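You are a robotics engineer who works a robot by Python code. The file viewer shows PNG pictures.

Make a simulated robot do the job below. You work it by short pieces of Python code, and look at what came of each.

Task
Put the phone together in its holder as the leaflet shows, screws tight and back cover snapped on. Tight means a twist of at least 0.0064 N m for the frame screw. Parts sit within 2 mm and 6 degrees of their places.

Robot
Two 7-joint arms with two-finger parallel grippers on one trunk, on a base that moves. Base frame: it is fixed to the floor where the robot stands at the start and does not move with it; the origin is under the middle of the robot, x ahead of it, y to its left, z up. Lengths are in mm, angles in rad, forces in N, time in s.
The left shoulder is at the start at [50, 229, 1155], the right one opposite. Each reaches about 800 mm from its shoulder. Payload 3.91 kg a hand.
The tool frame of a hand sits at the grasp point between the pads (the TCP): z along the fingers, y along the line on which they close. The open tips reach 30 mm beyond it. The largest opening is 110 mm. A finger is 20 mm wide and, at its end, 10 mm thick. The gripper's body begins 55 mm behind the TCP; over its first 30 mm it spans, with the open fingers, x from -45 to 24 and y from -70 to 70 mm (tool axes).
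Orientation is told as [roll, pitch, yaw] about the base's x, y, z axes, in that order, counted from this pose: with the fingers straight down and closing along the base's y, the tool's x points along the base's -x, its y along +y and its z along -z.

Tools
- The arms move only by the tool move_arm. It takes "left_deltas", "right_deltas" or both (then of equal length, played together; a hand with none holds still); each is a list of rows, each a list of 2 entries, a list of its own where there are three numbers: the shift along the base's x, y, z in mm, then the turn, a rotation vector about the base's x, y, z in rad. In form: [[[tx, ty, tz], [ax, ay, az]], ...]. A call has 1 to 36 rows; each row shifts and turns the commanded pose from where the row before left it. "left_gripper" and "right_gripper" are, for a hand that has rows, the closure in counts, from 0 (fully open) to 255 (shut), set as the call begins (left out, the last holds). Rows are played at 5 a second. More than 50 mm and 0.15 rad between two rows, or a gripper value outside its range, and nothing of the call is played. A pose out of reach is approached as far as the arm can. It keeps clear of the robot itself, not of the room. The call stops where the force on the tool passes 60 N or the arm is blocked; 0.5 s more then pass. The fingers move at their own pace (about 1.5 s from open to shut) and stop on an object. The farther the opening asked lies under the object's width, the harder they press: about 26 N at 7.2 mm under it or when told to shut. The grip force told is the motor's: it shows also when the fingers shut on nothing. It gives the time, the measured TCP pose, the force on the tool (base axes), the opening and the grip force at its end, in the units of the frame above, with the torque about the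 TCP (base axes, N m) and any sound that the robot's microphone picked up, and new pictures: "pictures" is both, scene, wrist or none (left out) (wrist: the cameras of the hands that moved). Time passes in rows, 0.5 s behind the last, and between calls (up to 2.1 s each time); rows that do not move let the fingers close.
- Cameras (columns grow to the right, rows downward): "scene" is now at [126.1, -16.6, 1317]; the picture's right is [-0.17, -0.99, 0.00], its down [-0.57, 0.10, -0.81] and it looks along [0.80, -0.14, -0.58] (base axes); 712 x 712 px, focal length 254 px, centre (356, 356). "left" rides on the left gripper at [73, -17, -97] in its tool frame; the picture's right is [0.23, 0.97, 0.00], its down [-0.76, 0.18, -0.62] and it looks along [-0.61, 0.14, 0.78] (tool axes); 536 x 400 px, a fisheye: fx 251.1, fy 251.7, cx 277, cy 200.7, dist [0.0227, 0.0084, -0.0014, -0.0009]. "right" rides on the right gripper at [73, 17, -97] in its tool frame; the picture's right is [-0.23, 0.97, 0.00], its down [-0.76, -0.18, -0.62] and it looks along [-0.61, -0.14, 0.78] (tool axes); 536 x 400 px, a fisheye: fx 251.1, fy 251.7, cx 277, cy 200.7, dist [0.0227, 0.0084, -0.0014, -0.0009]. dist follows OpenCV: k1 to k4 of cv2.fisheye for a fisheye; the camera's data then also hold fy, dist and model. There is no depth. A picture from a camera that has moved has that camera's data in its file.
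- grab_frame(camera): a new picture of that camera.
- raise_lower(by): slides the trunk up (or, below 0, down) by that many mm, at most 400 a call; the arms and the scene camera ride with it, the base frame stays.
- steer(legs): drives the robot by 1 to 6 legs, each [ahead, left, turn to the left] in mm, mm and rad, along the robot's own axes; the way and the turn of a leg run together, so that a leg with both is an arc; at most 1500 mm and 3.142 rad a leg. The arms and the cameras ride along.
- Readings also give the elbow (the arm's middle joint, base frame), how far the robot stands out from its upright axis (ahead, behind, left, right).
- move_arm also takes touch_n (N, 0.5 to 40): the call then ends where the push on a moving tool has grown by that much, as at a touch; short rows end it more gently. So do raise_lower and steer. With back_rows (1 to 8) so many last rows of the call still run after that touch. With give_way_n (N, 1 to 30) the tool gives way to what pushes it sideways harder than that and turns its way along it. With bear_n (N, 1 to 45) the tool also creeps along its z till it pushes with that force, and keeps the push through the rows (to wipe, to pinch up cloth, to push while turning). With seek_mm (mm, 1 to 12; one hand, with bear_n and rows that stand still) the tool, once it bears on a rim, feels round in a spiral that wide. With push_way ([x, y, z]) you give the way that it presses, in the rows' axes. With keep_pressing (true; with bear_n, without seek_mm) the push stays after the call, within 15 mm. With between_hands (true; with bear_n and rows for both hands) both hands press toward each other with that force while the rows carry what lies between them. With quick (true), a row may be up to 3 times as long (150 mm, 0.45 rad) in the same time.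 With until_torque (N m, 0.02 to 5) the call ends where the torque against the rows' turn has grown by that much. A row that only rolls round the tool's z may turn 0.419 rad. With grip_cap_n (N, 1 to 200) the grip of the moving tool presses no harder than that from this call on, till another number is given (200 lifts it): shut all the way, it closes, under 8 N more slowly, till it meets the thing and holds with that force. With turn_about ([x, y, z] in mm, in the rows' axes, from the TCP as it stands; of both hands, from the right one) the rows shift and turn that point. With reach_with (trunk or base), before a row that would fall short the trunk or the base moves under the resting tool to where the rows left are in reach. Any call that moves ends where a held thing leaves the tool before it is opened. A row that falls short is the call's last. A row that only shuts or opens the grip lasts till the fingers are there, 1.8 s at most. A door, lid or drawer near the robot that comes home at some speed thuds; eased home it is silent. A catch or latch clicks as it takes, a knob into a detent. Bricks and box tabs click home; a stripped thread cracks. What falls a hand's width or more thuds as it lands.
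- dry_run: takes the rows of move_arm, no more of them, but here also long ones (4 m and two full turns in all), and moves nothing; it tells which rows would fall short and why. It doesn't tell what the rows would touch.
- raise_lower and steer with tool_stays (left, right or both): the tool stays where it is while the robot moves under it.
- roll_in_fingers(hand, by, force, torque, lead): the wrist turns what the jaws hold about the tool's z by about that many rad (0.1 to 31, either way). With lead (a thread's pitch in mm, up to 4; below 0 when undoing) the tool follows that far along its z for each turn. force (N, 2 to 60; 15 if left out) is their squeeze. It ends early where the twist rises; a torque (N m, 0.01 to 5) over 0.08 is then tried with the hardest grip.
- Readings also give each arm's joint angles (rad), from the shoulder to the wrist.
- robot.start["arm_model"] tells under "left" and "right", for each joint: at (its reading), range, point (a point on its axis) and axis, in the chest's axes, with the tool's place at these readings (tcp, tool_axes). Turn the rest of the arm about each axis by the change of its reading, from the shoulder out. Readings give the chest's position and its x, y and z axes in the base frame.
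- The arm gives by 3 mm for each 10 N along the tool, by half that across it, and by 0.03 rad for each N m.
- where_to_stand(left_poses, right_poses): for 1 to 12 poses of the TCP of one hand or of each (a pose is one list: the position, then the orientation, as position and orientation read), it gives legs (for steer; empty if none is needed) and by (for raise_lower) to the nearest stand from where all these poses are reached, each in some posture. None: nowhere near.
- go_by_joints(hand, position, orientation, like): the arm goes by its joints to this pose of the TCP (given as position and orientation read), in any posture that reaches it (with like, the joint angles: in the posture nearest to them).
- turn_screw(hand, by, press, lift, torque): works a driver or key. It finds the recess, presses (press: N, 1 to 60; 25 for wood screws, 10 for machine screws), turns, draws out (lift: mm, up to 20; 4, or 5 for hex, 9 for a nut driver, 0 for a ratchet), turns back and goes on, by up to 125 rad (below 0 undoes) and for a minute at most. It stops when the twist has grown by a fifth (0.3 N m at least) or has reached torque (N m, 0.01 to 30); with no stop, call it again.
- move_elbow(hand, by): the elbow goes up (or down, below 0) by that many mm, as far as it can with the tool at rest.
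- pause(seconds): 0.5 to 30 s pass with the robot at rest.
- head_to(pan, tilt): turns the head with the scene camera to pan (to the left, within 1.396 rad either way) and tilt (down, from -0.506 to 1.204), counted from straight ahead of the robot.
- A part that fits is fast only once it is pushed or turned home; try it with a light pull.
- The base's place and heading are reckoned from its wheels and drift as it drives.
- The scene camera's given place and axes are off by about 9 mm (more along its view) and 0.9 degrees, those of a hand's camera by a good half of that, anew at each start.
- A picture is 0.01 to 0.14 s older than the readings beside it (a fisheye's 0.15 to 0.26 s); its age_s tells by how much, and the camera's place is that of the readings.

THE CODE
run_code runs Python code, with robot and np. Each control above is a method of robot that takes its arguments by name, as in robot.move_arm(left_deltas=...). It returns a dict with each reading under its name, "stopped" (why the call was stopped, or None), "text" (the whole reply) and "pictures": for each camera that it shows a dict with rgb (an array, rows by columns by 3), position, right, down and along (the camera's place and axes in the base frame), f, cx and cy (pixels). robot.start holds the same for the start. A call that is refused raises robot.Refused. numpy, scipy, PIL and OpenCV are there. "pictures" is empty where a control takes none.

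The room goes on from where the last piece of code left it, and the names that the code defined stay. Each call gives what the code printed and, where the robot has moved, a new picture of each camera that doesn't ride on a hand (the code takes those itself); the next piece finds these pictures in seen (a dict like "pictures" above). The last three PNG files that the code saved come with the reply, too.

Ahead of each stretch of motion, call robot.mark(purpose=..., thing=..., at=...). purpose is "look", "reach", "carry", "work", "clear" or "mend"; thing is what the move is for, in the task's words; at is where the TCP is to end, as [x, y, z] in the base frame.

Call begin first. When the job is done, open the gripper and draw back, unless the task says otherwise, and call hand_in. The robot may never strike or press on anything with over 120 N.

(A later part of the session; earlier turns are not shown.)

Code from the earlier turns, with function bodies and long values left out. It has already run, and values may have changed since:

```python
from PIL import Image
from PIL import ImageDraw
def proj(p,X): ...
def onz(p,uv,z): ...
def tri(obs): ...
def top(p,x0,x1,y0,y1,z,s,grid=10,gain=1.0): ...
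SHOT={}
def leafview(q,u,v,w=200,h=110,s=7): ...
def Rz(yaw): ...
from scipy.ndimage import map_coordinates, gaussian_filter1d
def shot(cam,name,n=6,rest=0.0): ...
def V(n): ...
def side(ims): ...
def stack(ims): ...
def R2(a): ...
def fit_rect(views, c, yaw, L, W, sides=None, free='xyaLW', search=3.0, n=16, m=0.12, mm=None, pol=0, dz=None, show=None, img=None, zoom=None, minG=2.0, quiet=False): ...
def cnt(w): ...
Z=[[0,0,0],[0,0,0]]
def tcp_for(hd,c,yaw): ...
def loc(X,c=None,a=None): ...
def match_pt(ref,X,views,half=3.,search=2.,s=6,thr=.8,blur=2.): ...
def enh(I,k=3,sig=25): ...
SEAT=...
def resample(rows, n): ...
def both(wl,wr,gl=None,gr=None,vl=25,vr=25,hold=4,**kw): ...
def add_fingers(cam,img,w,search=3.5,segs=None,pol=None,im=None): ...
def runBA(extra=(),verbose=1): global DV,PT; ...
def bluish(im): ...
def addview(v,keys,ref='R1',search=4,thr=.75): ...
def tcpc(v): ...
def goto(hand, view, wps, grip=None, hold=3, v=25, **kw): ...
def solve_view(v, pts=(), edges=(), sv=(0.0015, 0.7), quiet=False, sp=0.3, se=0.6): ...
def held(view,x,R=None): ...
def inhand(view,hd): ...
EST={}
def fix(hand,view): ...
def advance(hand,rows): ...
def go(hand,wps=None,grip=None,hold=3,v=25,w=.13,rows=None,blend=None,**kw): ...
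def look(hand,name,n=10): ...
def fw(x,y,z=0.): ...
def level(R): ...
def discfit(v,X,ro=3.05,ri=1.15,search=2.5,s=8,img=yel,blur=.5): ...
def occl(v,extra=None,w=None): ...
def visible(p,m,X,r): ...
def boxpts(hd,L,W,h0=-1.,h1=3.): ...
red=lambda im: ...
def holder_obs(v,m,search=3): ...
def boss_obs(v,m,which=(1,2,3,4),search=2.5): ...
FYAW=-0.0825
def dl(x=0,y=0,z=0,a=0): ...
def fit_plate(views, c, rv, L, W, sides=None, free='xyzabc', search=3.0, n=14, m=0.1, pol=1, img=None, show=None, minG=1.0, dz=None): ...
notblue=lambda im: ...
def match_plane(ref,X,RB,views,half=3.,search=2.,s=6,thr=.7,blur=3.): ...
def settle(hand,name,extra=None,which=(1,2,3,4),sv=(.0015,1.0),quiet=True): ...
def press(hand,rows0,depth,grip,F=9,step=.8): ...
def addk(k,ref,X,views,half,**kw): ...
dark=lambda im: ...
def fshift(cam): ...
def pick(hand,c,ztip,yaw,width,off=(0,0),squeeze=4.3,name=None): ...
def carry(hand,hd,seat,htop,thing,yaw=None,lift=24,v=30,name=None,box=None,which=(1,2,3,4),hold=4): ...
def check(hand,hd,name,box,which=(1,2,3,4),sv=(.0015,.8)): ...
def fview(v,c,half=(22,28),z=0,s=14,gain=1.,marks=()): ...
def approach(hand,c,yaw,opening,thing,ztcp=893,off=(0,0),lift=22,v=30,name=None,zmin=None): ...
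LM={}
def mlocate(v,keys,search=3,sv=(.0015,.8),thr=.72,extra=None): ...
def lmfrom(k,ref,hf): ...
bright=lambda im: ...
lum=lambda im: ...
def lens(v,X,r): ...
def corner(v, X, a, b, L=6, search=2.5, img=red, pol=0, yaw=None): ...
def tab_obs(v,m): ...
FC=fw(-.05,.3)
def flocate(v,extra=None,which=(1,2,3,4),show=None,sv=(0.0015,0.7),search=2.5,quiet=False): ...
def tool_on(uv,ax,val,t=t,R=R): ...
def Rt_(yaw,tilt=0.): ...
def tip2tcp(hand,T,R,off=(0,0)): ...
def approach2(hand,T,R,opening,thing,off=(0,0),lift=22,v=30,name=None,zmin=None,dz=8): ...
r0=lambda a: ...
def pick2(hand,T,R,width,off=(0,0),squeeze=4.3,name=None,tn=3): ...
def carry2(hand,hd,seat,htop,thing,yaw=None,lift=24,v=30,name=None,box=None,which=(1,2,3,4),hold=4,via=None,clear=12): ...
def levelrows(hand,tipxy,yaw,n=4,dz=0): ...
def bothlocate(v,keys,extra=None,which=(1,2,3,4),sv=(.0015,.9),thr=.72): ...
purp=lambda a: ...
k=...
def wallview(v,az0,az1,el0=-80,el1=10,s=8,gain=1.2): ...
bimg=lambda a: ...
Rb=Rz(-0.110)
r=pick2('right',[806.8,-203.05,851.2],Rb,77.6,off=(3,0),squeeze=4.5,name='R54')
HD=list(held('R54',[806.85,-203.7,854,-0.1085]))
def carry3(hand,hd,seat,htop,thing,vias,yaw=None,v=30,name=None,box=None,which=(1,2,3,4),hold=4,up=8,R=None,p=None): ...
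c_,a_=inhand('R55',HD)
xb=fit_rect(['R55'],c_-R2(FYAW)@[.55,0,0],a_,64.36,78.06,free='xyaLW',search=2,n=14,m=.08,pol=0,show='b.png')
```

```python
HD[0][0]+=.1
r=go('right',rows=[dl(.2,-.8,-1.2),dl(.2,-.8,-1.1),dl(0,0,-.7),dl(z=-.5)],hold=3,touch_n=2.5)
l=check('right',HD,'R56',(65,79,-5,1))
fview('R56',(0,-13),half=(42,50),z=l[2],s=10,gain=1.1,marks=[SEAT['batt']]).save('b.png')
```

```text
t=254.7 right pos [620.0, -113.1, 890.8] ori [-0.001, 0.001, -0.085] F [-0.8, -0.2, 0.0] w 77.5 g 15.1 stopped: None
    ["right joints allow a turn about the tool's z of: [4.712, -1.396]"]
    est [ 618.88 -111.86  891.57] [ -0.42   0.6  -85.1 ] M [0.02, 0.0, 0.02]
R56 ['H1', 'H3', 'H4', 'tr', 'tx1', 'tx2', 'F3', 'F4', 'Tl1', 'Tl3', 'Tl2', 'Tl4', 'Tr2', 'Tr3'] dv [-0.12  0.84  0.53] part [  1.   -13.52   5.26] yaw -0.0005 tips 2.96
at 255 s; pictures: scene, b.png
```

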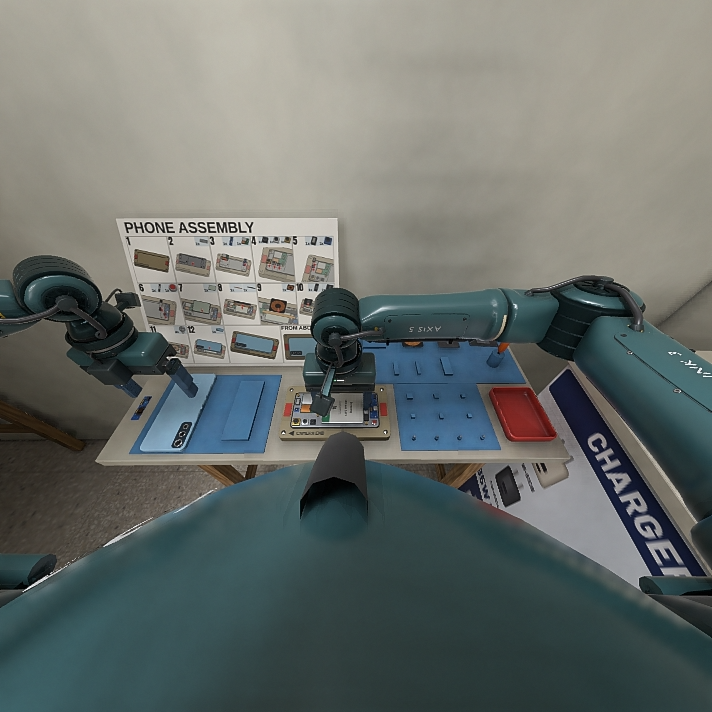

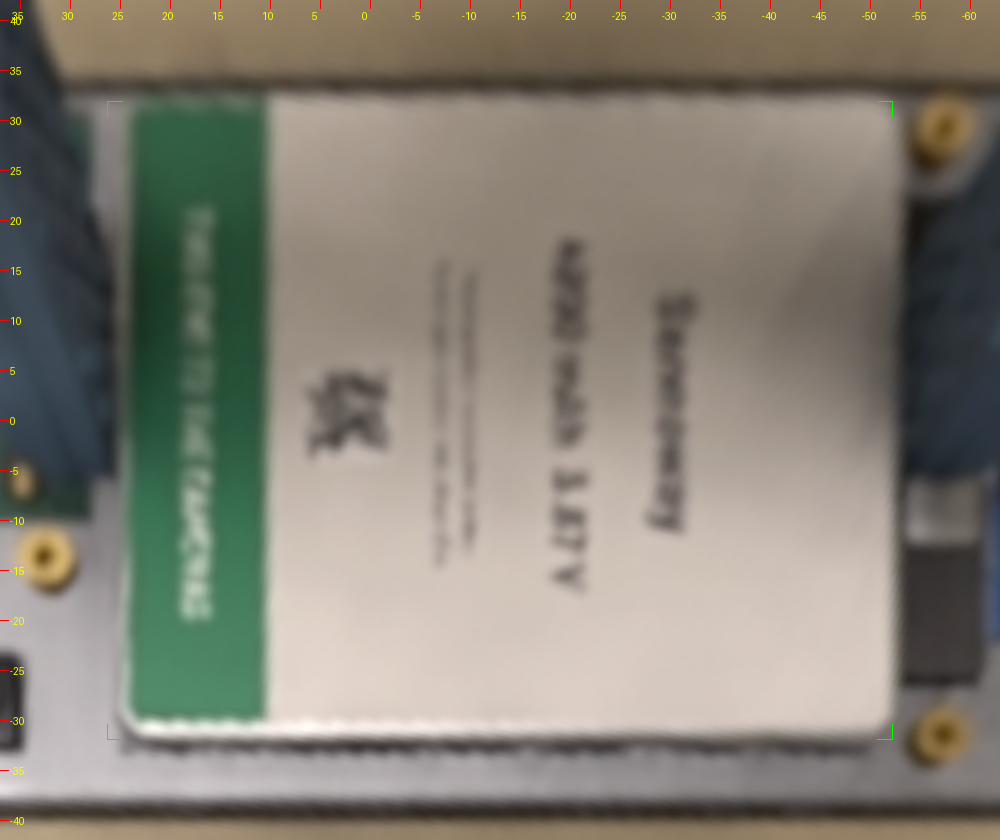

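```python
r=go('right',rows=[dl(-.4,.2,-.2),dl(-.35,.2,-.3),dl(z=-.3)],hold=3,touch_n=2.5)
l=check('right',HD,'R57',(65,79,-5,1))
fview('R57',(0,-13),half=(42,50),z=l[2],s=10,gain=1.1,marks=[SEAT['batt']]).save('b.png')
```

```text
t=256.1 right pos [619.6, -111.9, 889.6] ori [-0.003, 0.001, -0.085] F [-0.2, -0.6, -0.6] w 77.5 g 14.9 stopped: stopped in row 4 (right hand): the force on the tool changed by as much as was asked; the commanded pose now lies on the row's line, as far along as the tool got
    ["right joints allow a turn about the tool's z of: [4.712, -1.396]", "stopped in row 4 (right hand): the force on the tool changed by as much as was asked; the commanded pose now lies on the row's line, as far along as the tool got"]
    est [ 619.1  -111.88  889.6 ] [ -0.96   0.24 -85.1 ] M [-0.04, -0.01, 0.02]
R57 ['H1', 'H3', 'H4', 'tr', 'tx1', 'tx2', 'F2', 'F3', 'F4', 'Tl1', 'Tl3', 'Tl2', 'Tl4', 'Tr2', 'Tr3'] dv [-0.37  0.96 -0.96] part [  0.33 -13.6    4.52] yaw -0.0003 tips 2.22
at 256 s; pictures: scene, b.png
```

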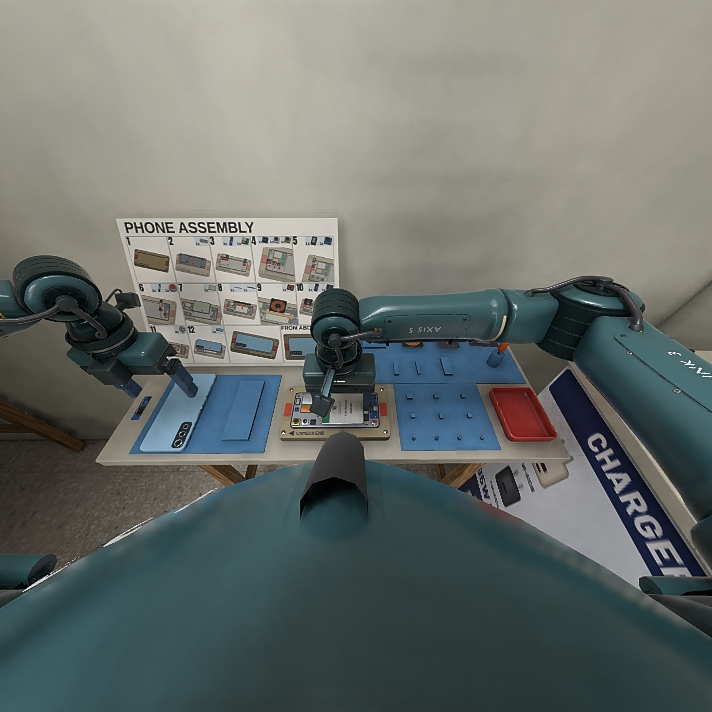

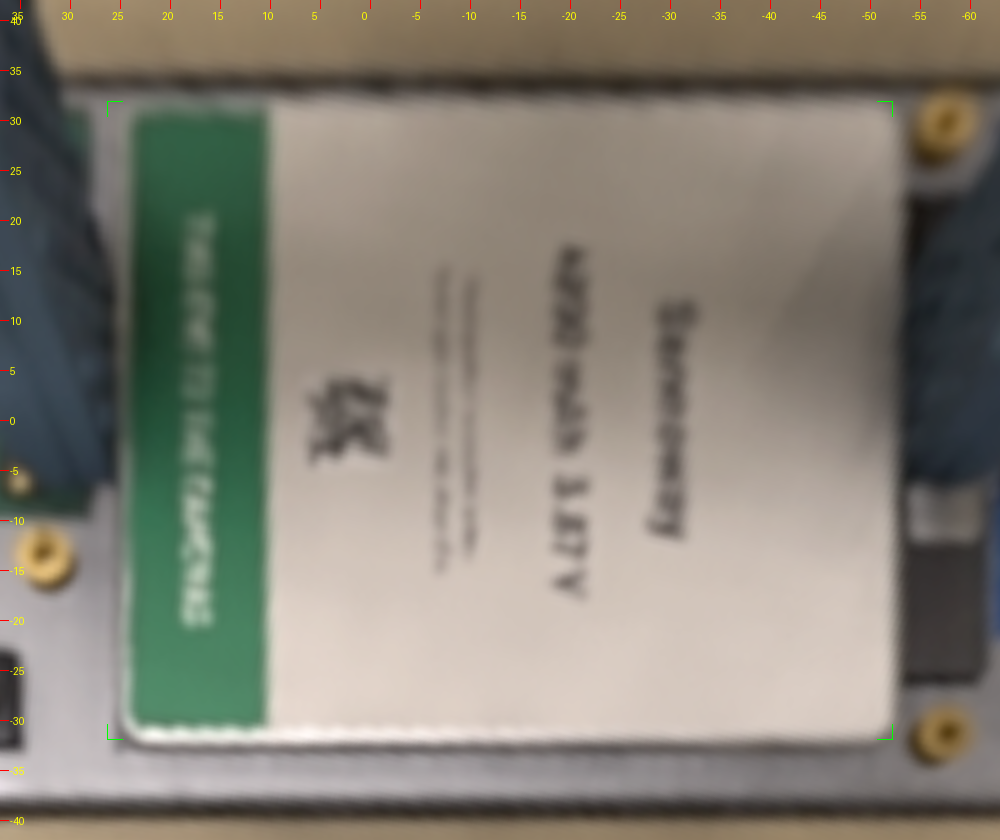

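```python
r=go('right',rows=[dl(-.1,.35,.15),dl(-.1,.35,0)],hold=3)
l=check('right',HD,'R58',(65,79,-5,1))
fview('R58',(0,-13),half=(42,50),z=l[2],s=10,gain=1.1,marks=[SEAT['batt']]).save('b.png')
if abs(l[1]+12.9)<.42 and abs(l[0])<.45:
    robot.mark(purpose='clear',thing='battery',at=list(map(float,EST['right'][0]+[0,0,6])))
    r=go('right',rows=[Z]*3+[dl(z=1.6),dl(z=2.2),dl(z=2.0)],grip=cnt(81.5),hold=3)
    look('right','R59'); flocate('R59',quiet=True); fix('right','R59'); print(loc(EST['right'][0]-[0,0,30],FC,FYAW))
    fview('R59',(0,-13),half=(42,50),z=2.5,s=10,gain=1.1,marks=[SEAT['batt']]).save('a.png')
```

```text
t=257.2 right pos [619.8, -111.7, 891.0] ori [-0.003, 0.001, -0.085] F [-0.6, -0.2, -0.9] w 77.5 g 15.2 stopped: None
    ["right joints allow a turn about the tool's z of: [4.712, -1.396]"]
    est [ 619.   -111.62  891.12] [ -1.66   0.13 -84.99] M [-0.03, -0.02, 0.04]
R58 ['H1', 'H3', 'H4', 'tr', 'tx1', 'tx2', 'F2', 'F3', 'F4', 'Tl1', 'Tl3', 'Tl2', 'Tl4', 'Tr2', 'Tr3'] dv [-0.04 -0.44 -0.36] part [ -0.46 -12.82   4.66] yaw -0.0002 tips 2.36
at 257 s; pictures: scene, b.png
```

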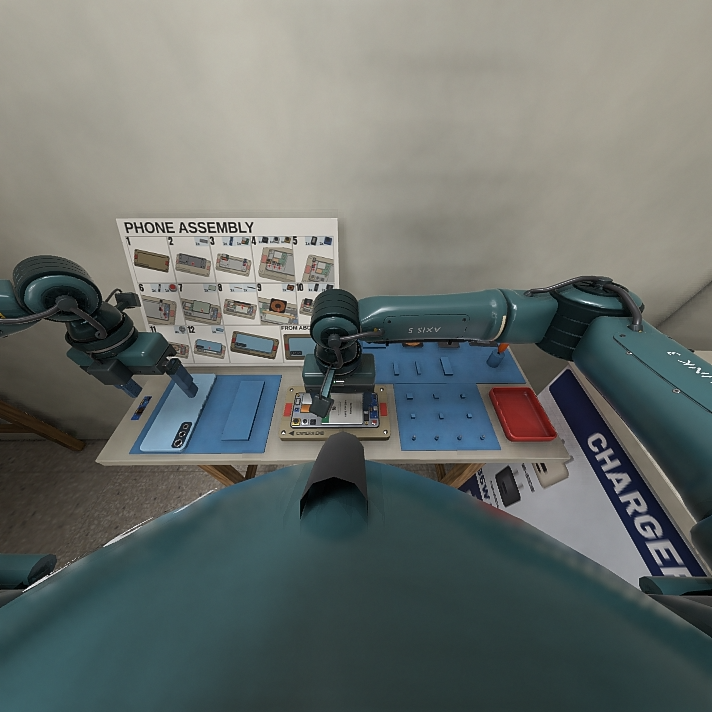

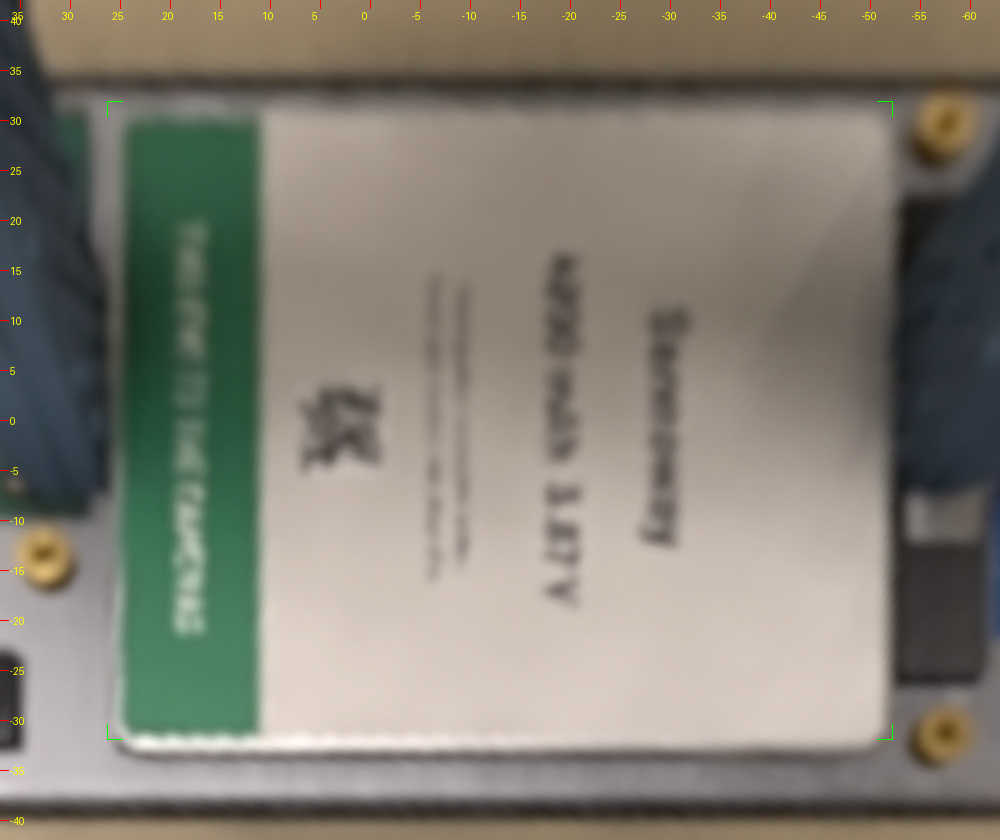

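```python
r=go('right',rows=[dl(.2,0,0),dl(.15,0,-.1)],hold=2)
l=check('right',HD,'R59',(65,79,-5,1))
if abs(l[1]+12.9)<.55 and abs(l[0])<.55:
    robot.mark(purpose='clear',thing='battery',at=list(map(float,EST['right'][0]+[0,0,6])))
    r=go('right',rows=[Z]*3+[dl(z=1.6),dl(z=2.2),dl(z=2.0)],grip=cnt(81.5),hold=3)
    look('right','R60'); flocate('R60',quiet=True); fix('right','R60'); print(loc(EST['right'][0]-[0,0,30],FC,FYAW))
    fview('R60',(0,-13),half=(42,50),z=2.5,s=10,gain=1.1,marks=[SEAT['batt']]).save('a.png')
```

```text
t=258.1 right pos [619.8, -111.7, 891.0] ori [-0.001, 0.001, -0.085] F [0.0, 0.2, 0.2] w 77.5 g 14.9 stopped: None
    ["right joints allow a turn about the tool's z of: [4.712, -1.396]"]
    est [ 618.77 -111.53  891.01] [ -1.89   0.39 -84.87] M [-0.03, -0.04, 0.01]
R59 ['H1', 'H3', 'H4', 'tr', 'tx1', 'tx2', 'F2', 'F3', 'F4', 'Tl1', 'Tl3', 'Tl2', 'Tl4', 'Tr2', 'Tr3'] dv [-0.04 -0.12 -0.29] part [ -0.4  -12.84   4.71] yaw -0.0010 tips 2.40
t=260.3 right pos [619.2, -111.4, 896.5] ori [-0.001, 0.001, -0.085] F [0.3, 0.5, -0.1] w 81.2 g 0.1 stopped: None
    ["right joints allow a turn about the tool's z of: [4.712, -1.396]"]
    est [ 618.48 -111.52  896.95] [ -1.84   0.42 -85.6 ] M [0.0, 0.02, 0.0]
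[  3.15 -12.83   8.42]
at 260 s; pictures: scene, a.png
```

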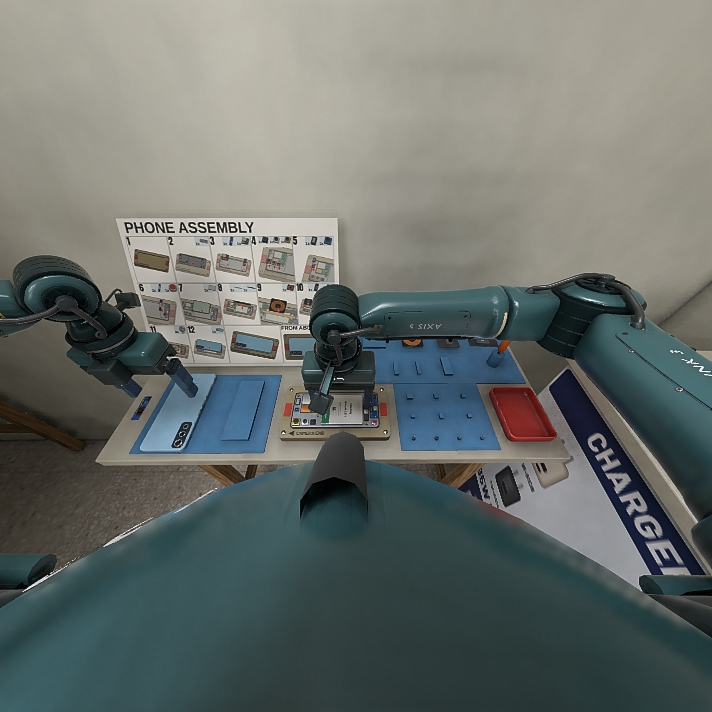

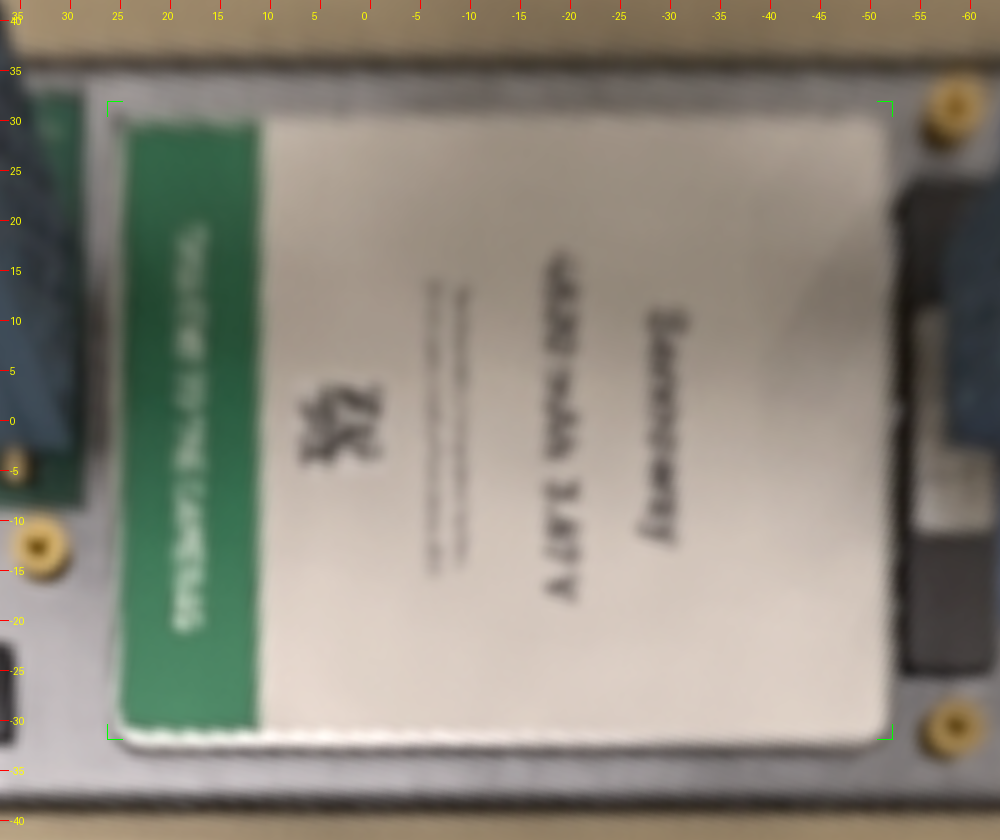

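```python
robot.mark(purpose='work',thing='battery',at=list(map(float,fw(1,-13,32.5))))
r=press('right',[dl(-.8,0,-.5)]*3+[dl(0,0,-.8)]*2,8,cnt(20),F=9)
print(r.get('heard'),loc(EST['right'][0]-[0,0,30],FC,FYAW))
leafview(SHOT['L3'],215,160,90,90,12).save('a.png')
leafview(SHOT['L0'],292,160,90,90,12).save('b.png')
```

```text
t=264.3 right pos [618.3, -112.1, 891.7] ori [-0.003, 0.001, -0.085] F [-0.1, -0.1, 0.7] w 19.6 g 0.1 stopped: stopped in row 13 (right hand): the force on the tool changed by as much as was asked; the commanded pose now lies on the row's line, as far along as the tool got
    ["right joints allow a turn about the tool's z of: [4.712, -1.396]", 'heard: snap', "stopped in row 13 (right hand): the force on the tool changed by as much as was asked; the commanded pose now lies on the row's line, as far along as the tool got"]
    est [ 616.52 -111.31  891.7 ] [ -1.95   0.17 -85.98] M [-0.01, 0.0, 0.0]
snap [  0.75 -12.83   2.95]
at 264 s; pictures: scene, a.png, b.png
```

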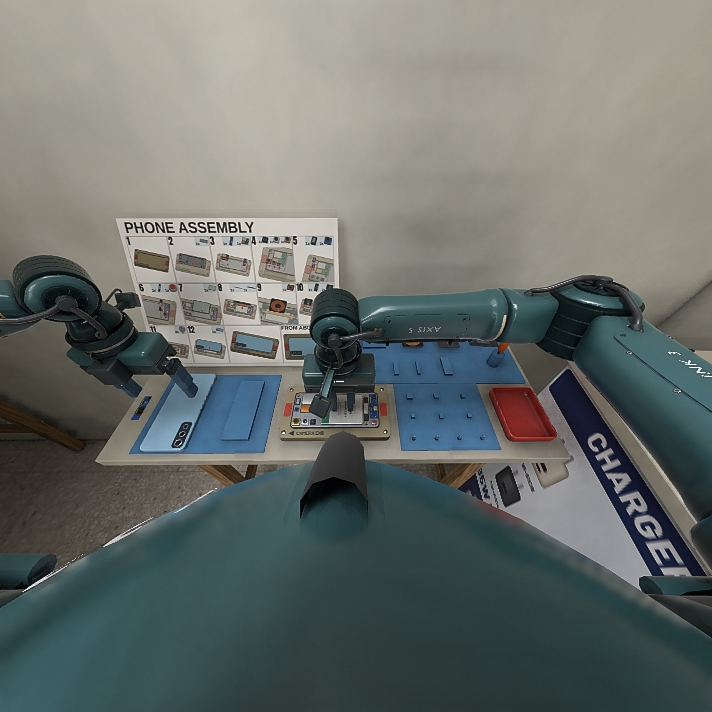

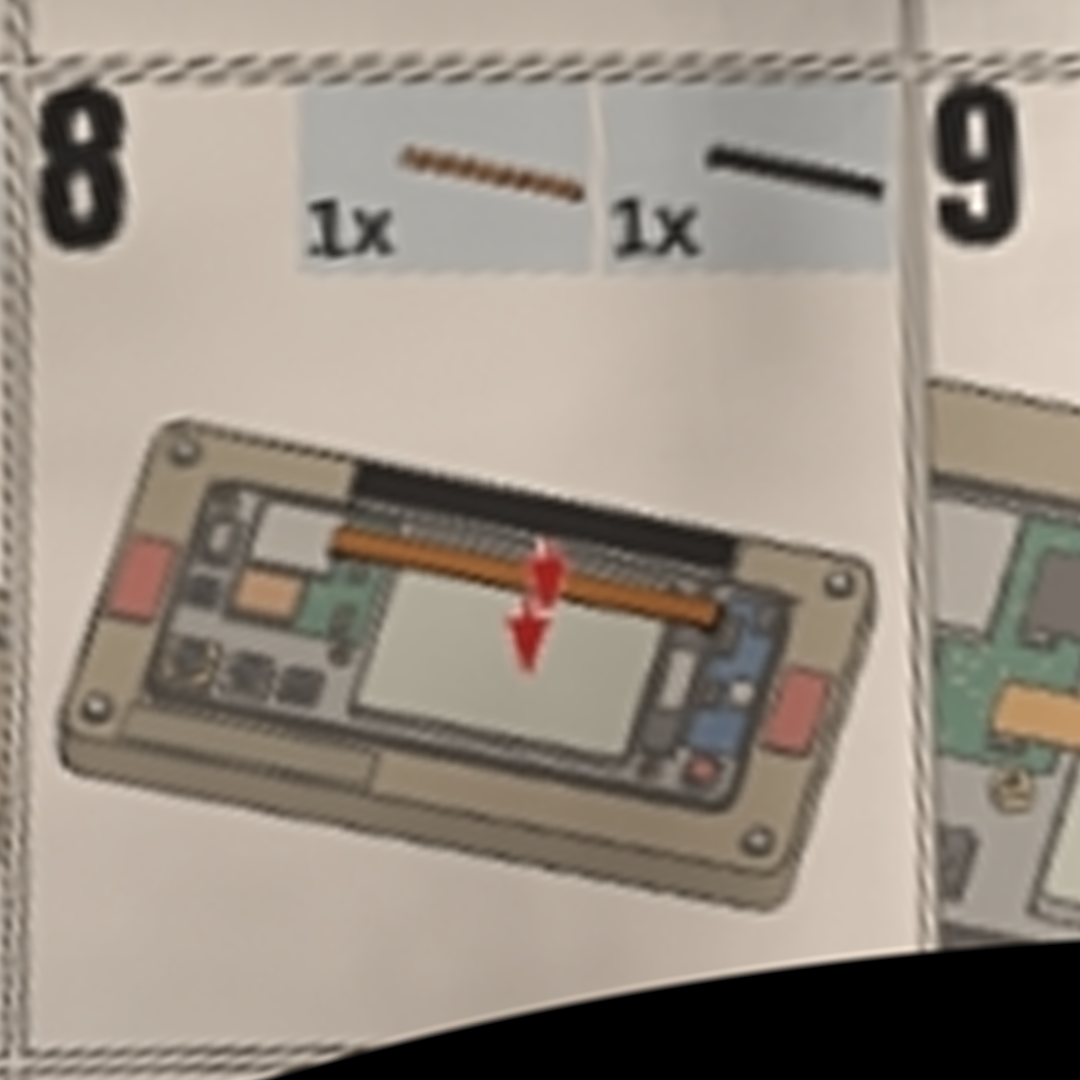

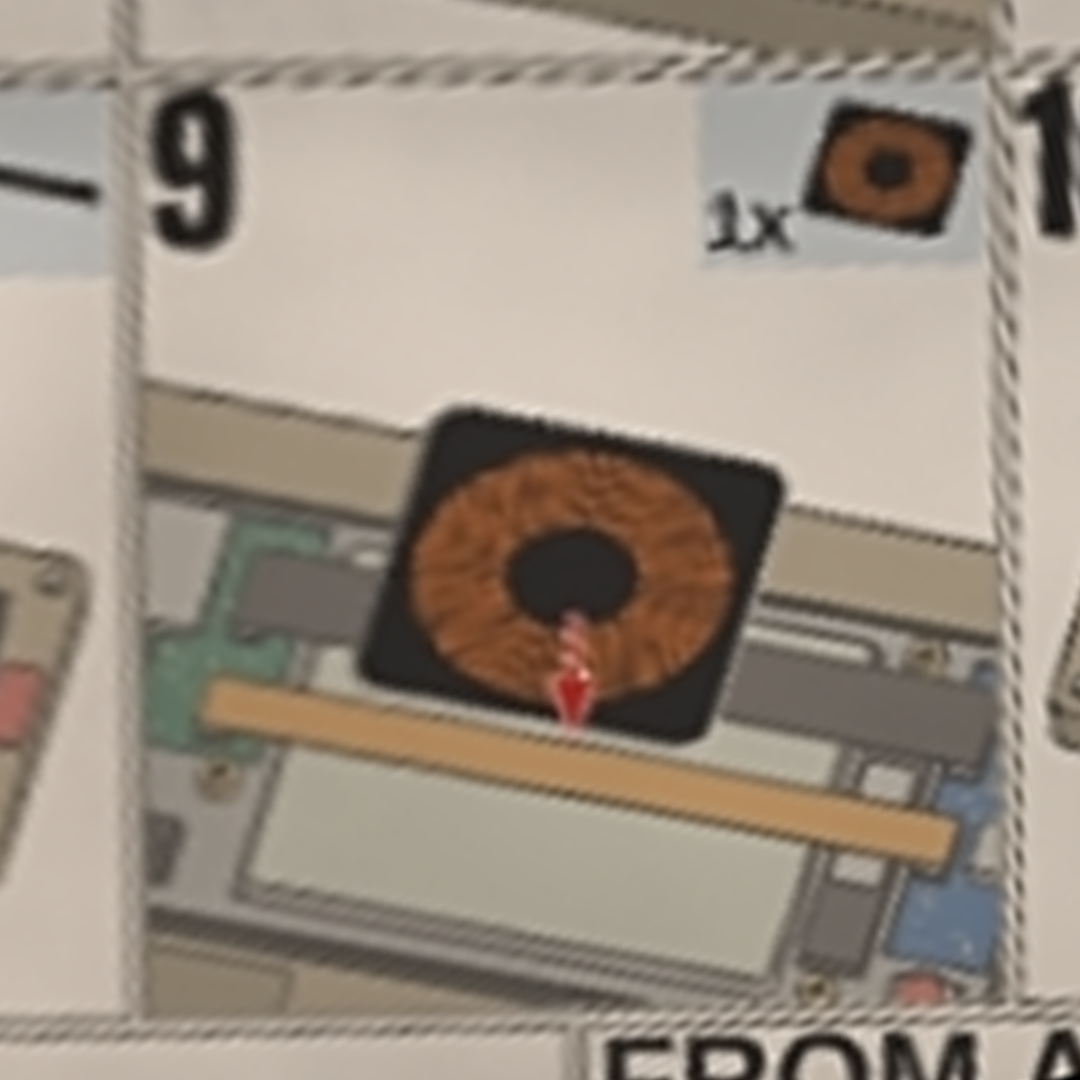

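```python
stack([top(V(v),838,905,-315,-160,851,10,grid=10,gain=1.6) for v in ['R53','R54']]).save('a.png')
s=shot('scene','S61',10)
Image.fromarray(s['rgb']).crop((350,305,430,345)).resize((1600,800),Image.BICUBIC).save('b.png')
stack([Image.fromarray(SHOT[v]['rgb']).crop((190,180,370,270)).resize((1440,720),Image.BICUBIC).point(lambda x:255*(x/255)**.6) for v in ['R53','R54']]).save('c.png')
```

```text
at 264 s; pictures: a.png, b.png, c.png
```

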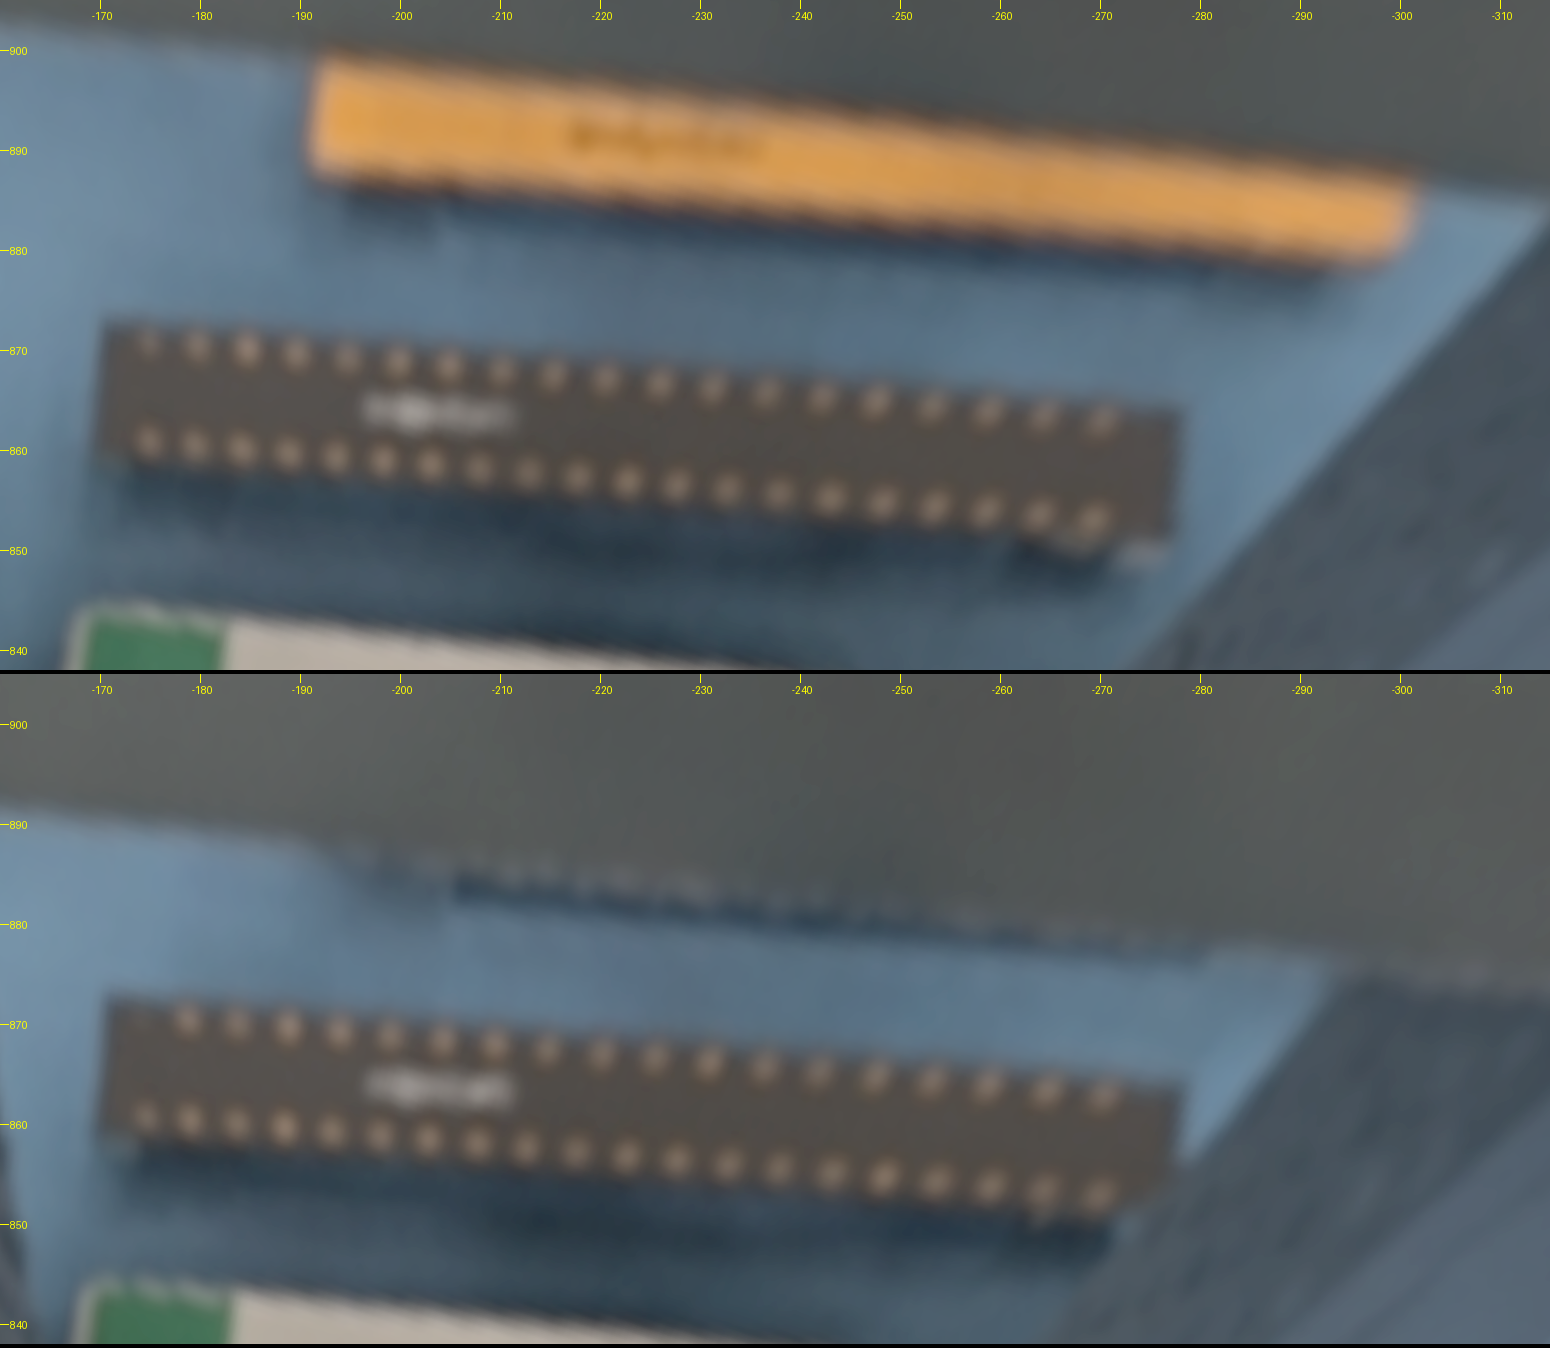

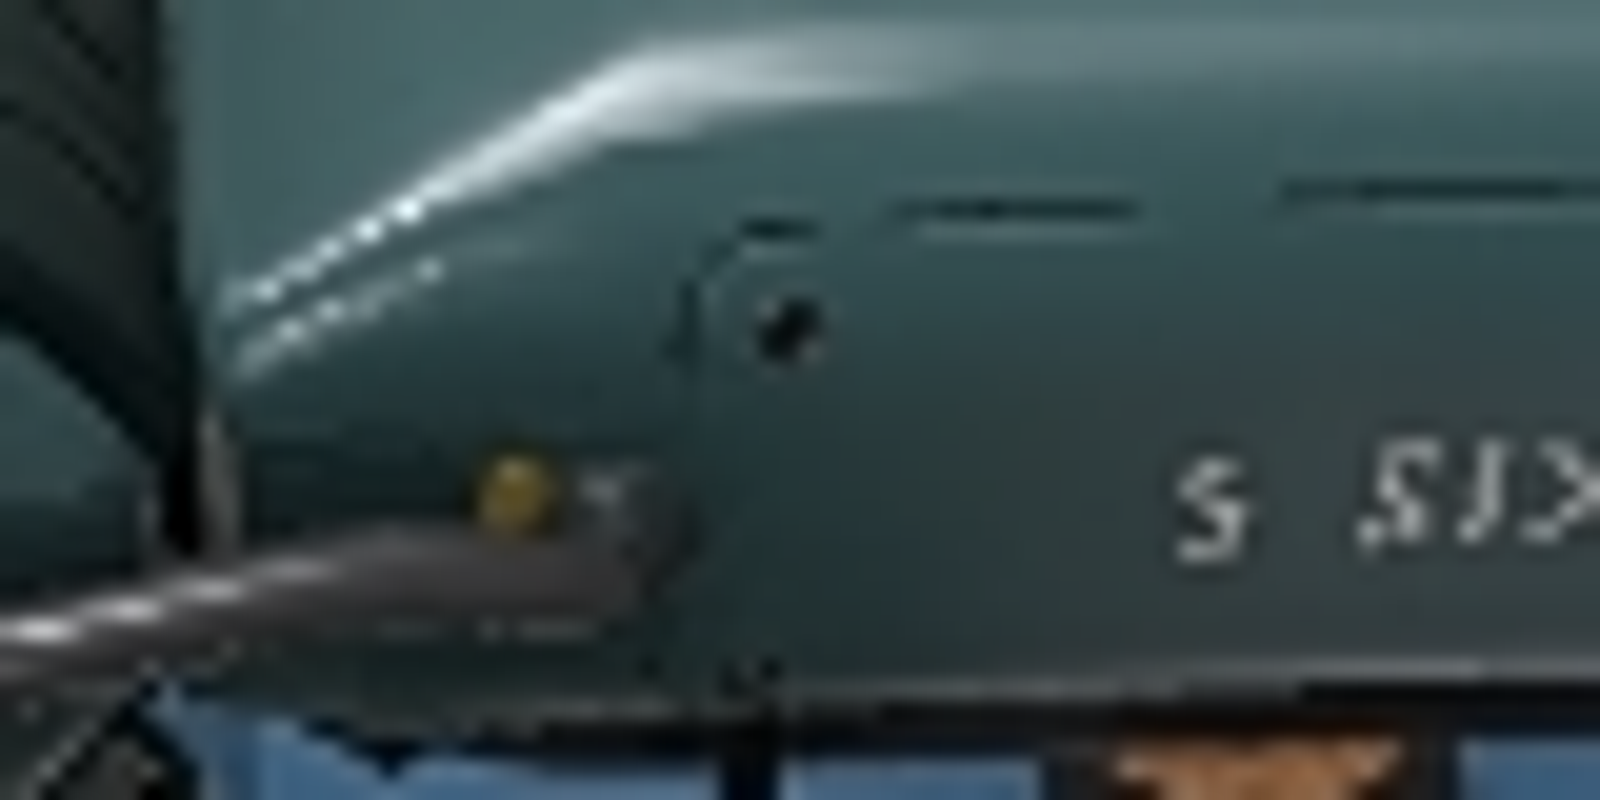

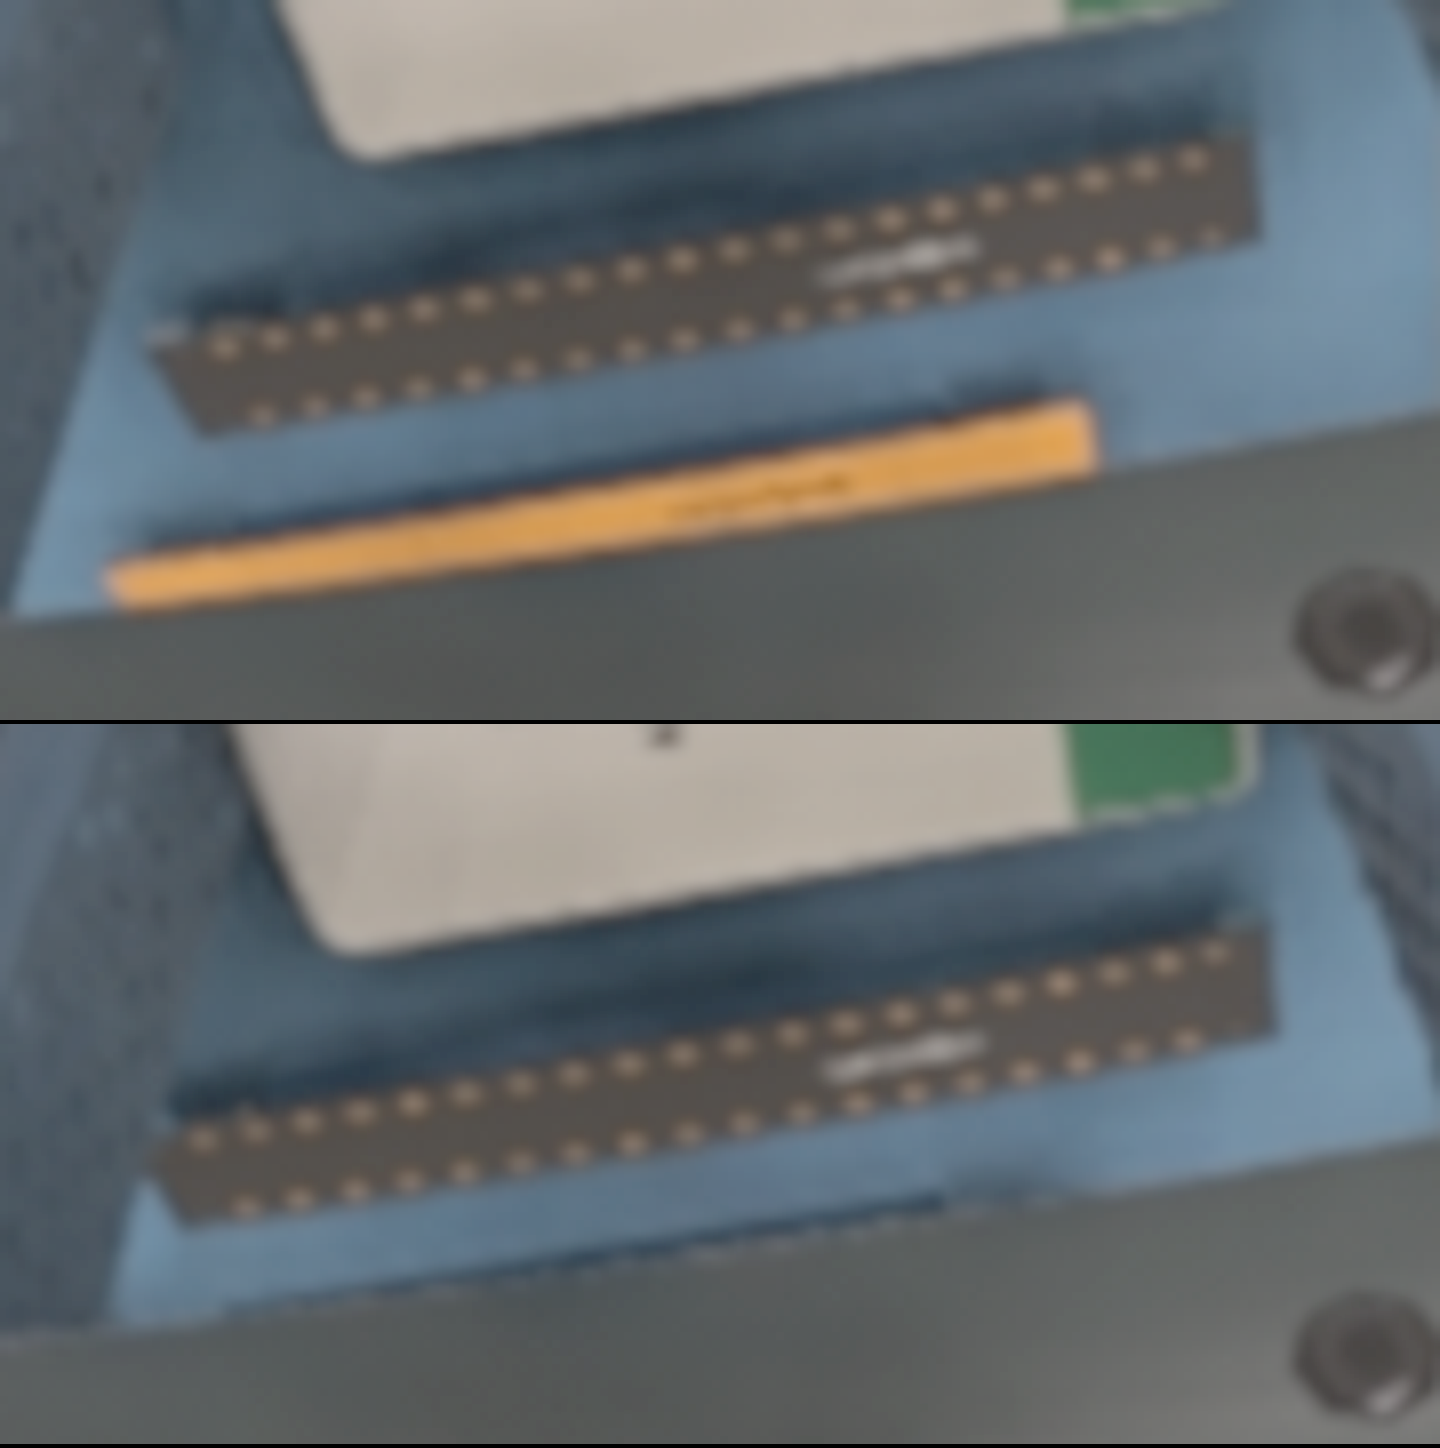

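```python
def azprof(v,a0,els,half=5,st=.05):
    p=V(v); az=np.radians(np.arange(a0-half,a0+half,st)); out=[]
    m=occl(v) if SHOT[v]['cam']!='scene' else np.ones((712,712),np.uint8)
    for e in np.radians(els):
        D=np.c_[np.cos(e)*np.cos(az),np.cos(e)*np.sin(az),np.full(len(az),np.sin(e))]
        if (D@p['along']).min()<.1: continue
        uv=proj(p,p['position']+500*D)
        if uv.min()<2 or uv[:,0].max()>m.shape[1]-3 or uv[:,1].max()>m.shape[0]-3: continue
        if m[uv[:,1].astype(int),uv[:,0].astype(int)].min()==0: continue
        c=np.stack([map_coordinates(p['rgb'][...,k].astype(float),[uv[:,1],uv[:,0]],order=1) for k in range(3)],1)
        if (c[:,0]-c[:,2]).min()<3 or (c[:,0]-c[:,2]).max()>45 or c.mean(1).min()<30: continue
        out.append(c.mean(1))
    return np.degrees(az),out
import matplotlib
matplotlib.use('Agg')
import matplotlib.pyplot as plt
fig,ax=plt.subplots(4,6,figsize=(18,10)); ax=ax.ravel(); k=0; AZ={}
for v in SHOT:
    if v[0] not in 'RSP' or SHOT[v]['cam']=='left': continue
    c=V(v)['position']; a0=np.degrees(np.arctan2(-1047-c[1],845-c[0]))
    az,o=azprof(v,a0,np.arange(-40,8,.7),half=3)
    if len(o)>=4 and k<24:
        pr=np.mean(o,0); i=np.argmin(gaussian_filter1d(pr,2)); AZ[v]=az[i]; ax[k].plot(az-a0,pr); ax[k].set_title(f'{v} n={len(o)} {c.round()} {az[i]-a0:.2f}',fontsize=9); k+=1
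plt.tight_layout(); plt.savefig('a.png',dpi=90)
```

```text
Traceback (most recent call last):
  File "code154", line 14, in <module>
    import matplotlib
ModuleNotFoundError: No module named 'matplotlib'
at 264 s; pictures: none, as the robot has not moved
```

```python
AZ={}; ims=[]
for v in SHOT:
    if v[0] not in 'RSP' or SHOT[v]['cam']=='left': continue
    c=V(v)['position']; a0=np.degrees(np.arctan2(-1047-c[1],845-c[0]))
    az,o=azprof(v,a0,np.arange(-40,8,.7),half=3)
    if len(o)>=4:
        pr=np.mean(o,0); i=np.argmin(gaussian_filter1d(pr,2)); AZ[v]=az[i]
        I=Image.new('RGB',(240,160),'white'); dd=ImageDraw.Draw(I); y=150-(pr-pr.min())/(np.ptp(pr)+1e-6)*110
        dd.line(list(zip(np.arange(len(pr))*2.,y)),fill='black'); dd.line([(120,30),(120,160)],fill='red'); dd.text((2,2),f'{v} n={len(o)} {c.round()}\n{az[i]-a0:.2f} ptp {np.ptp(pr):.0f}',fill='blue'); ims.append(I)
stack([side(ims[i:i+7]) for i in range(0,len(ims),7)]).save('a.png')
```

```text
at 264 s; pictures: a.png
```

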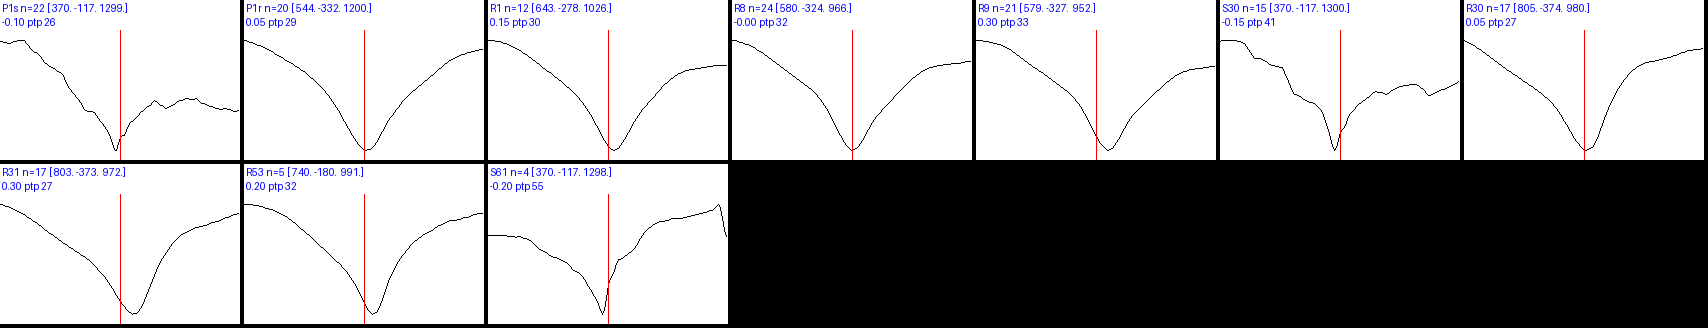

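```python
print(robot.start['right_gripper_width'],robot.start['left_gripper_width'])
lin=lambda a:(a/255.)**2.2
def ends(v,c,yaw,half=54.5,w=3,ch=None,gam=2.2,span=5):
    p=V(v); out=[]
    im=(p['rgb']/255.)**gam; im=im@np.array(ch,float)
    for sg in(1,-1):
        s=np.arange(-span,span,.05); pr=0
        for o in np.linspace(-w,w,9):
            X=np.array(c)+(R2(yaw)@np.c_[np.full(len(s),o),sg*(half+s),0*s].T).T; uv=proj(p,X); pr=pr+map_coordinates(im,[uv[:,1],uv[:,0]],order=3)/9
        a,b=pr[:25].mean(),pr[-25:].mean(); f=(pr-b)/(a-b); out.append(sg*(half-span+f.sum()*.05))
    return np.round(out,2),round(out[0]-out[1],2)
for gam in(1,2.2):
    print('gamma',gam)
    for z,cx in((851,888.0),):
        print('R53 orange',ends('R53',[887.0,-246.3,851],-.085,w=1.5,ch=[1,0,-.5],gam=gam))
        print('R53 black',ends('R53',[861.5,-224,851],-.08,w=3,ch=[0,.5,1],gam=gam),'R54',ends('R54',[861.5,-224,851],-.08,w=2,ch=[0,.5,1],gam=gam))
    print('R53 batt',ends('R53',[790,-201.2,854],-.11,half=39,w=4,ch=[0,1,0],gam=gam,span=4))
    print('P1s orange',ends('P1s',[888,-246.3,850],-.085,w=1.5,ch=[1,0,-.5],gam=gam,span=9),'black',ends('P1s',[861.5,-224,850],-.085,w=2,ch=[0,.5,1],gam=gam,span=9),'batt',ends('P1s',[790,-201.2,854],-.11,half=39,w=4,ch=[0,1,0],gam=gam,span=8))
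stack([top(V('P1s'),770,910,-320,-150,850,7,grid=10)]).save('a.png')
stack([top(V('R53'),670,750,-380,-160,849.3,7,grid=10,gain=1.5),top(V('R42'),670,750,-380,-160,849.3,7,grid=10,gain=1.5)]).save('b.png')
```

```text
109.7 110.3
gamma 1
R53 orange (array([ 55.3 , -54.31]), np.float64(109.61))
R53 black (array([ 54.87, -54.35]), np.float64(109.22)) R54 (array([ 54.33, -48.03]), np.float64(102.36))
R53 batt (array([ 39.52, -38.95]), np.float64(78.47))
P1s orange (array([ 54.37, -54.91]), np.float64(109.28)) black (array([ 54.05, -54.65]), np.float64(108.69)) batt (array([ 35.58, -39.09]), np.float64(74.67))
gamma 2.2
R53 orange (array([ 55.09, -54.  ]), np.float64(109.08))
R53 black (array([ 55.2 , -54.72]), np.float64(109.92)) R54 (array([ 54.66, -44.94]), np.float64(99.59))
R53 batt (array([ 39.66, -38.75]), np.float64(78.41))
P1s orange (array([ 53.91, -54.27]), np.float64(108.18)) black (array([ 54.36, -55.27]), np.float64(109.63)) batt (array([ 35.26, -39.38]), np.float64(74.64))
at 264 s; pictures: a.png, b.png
```

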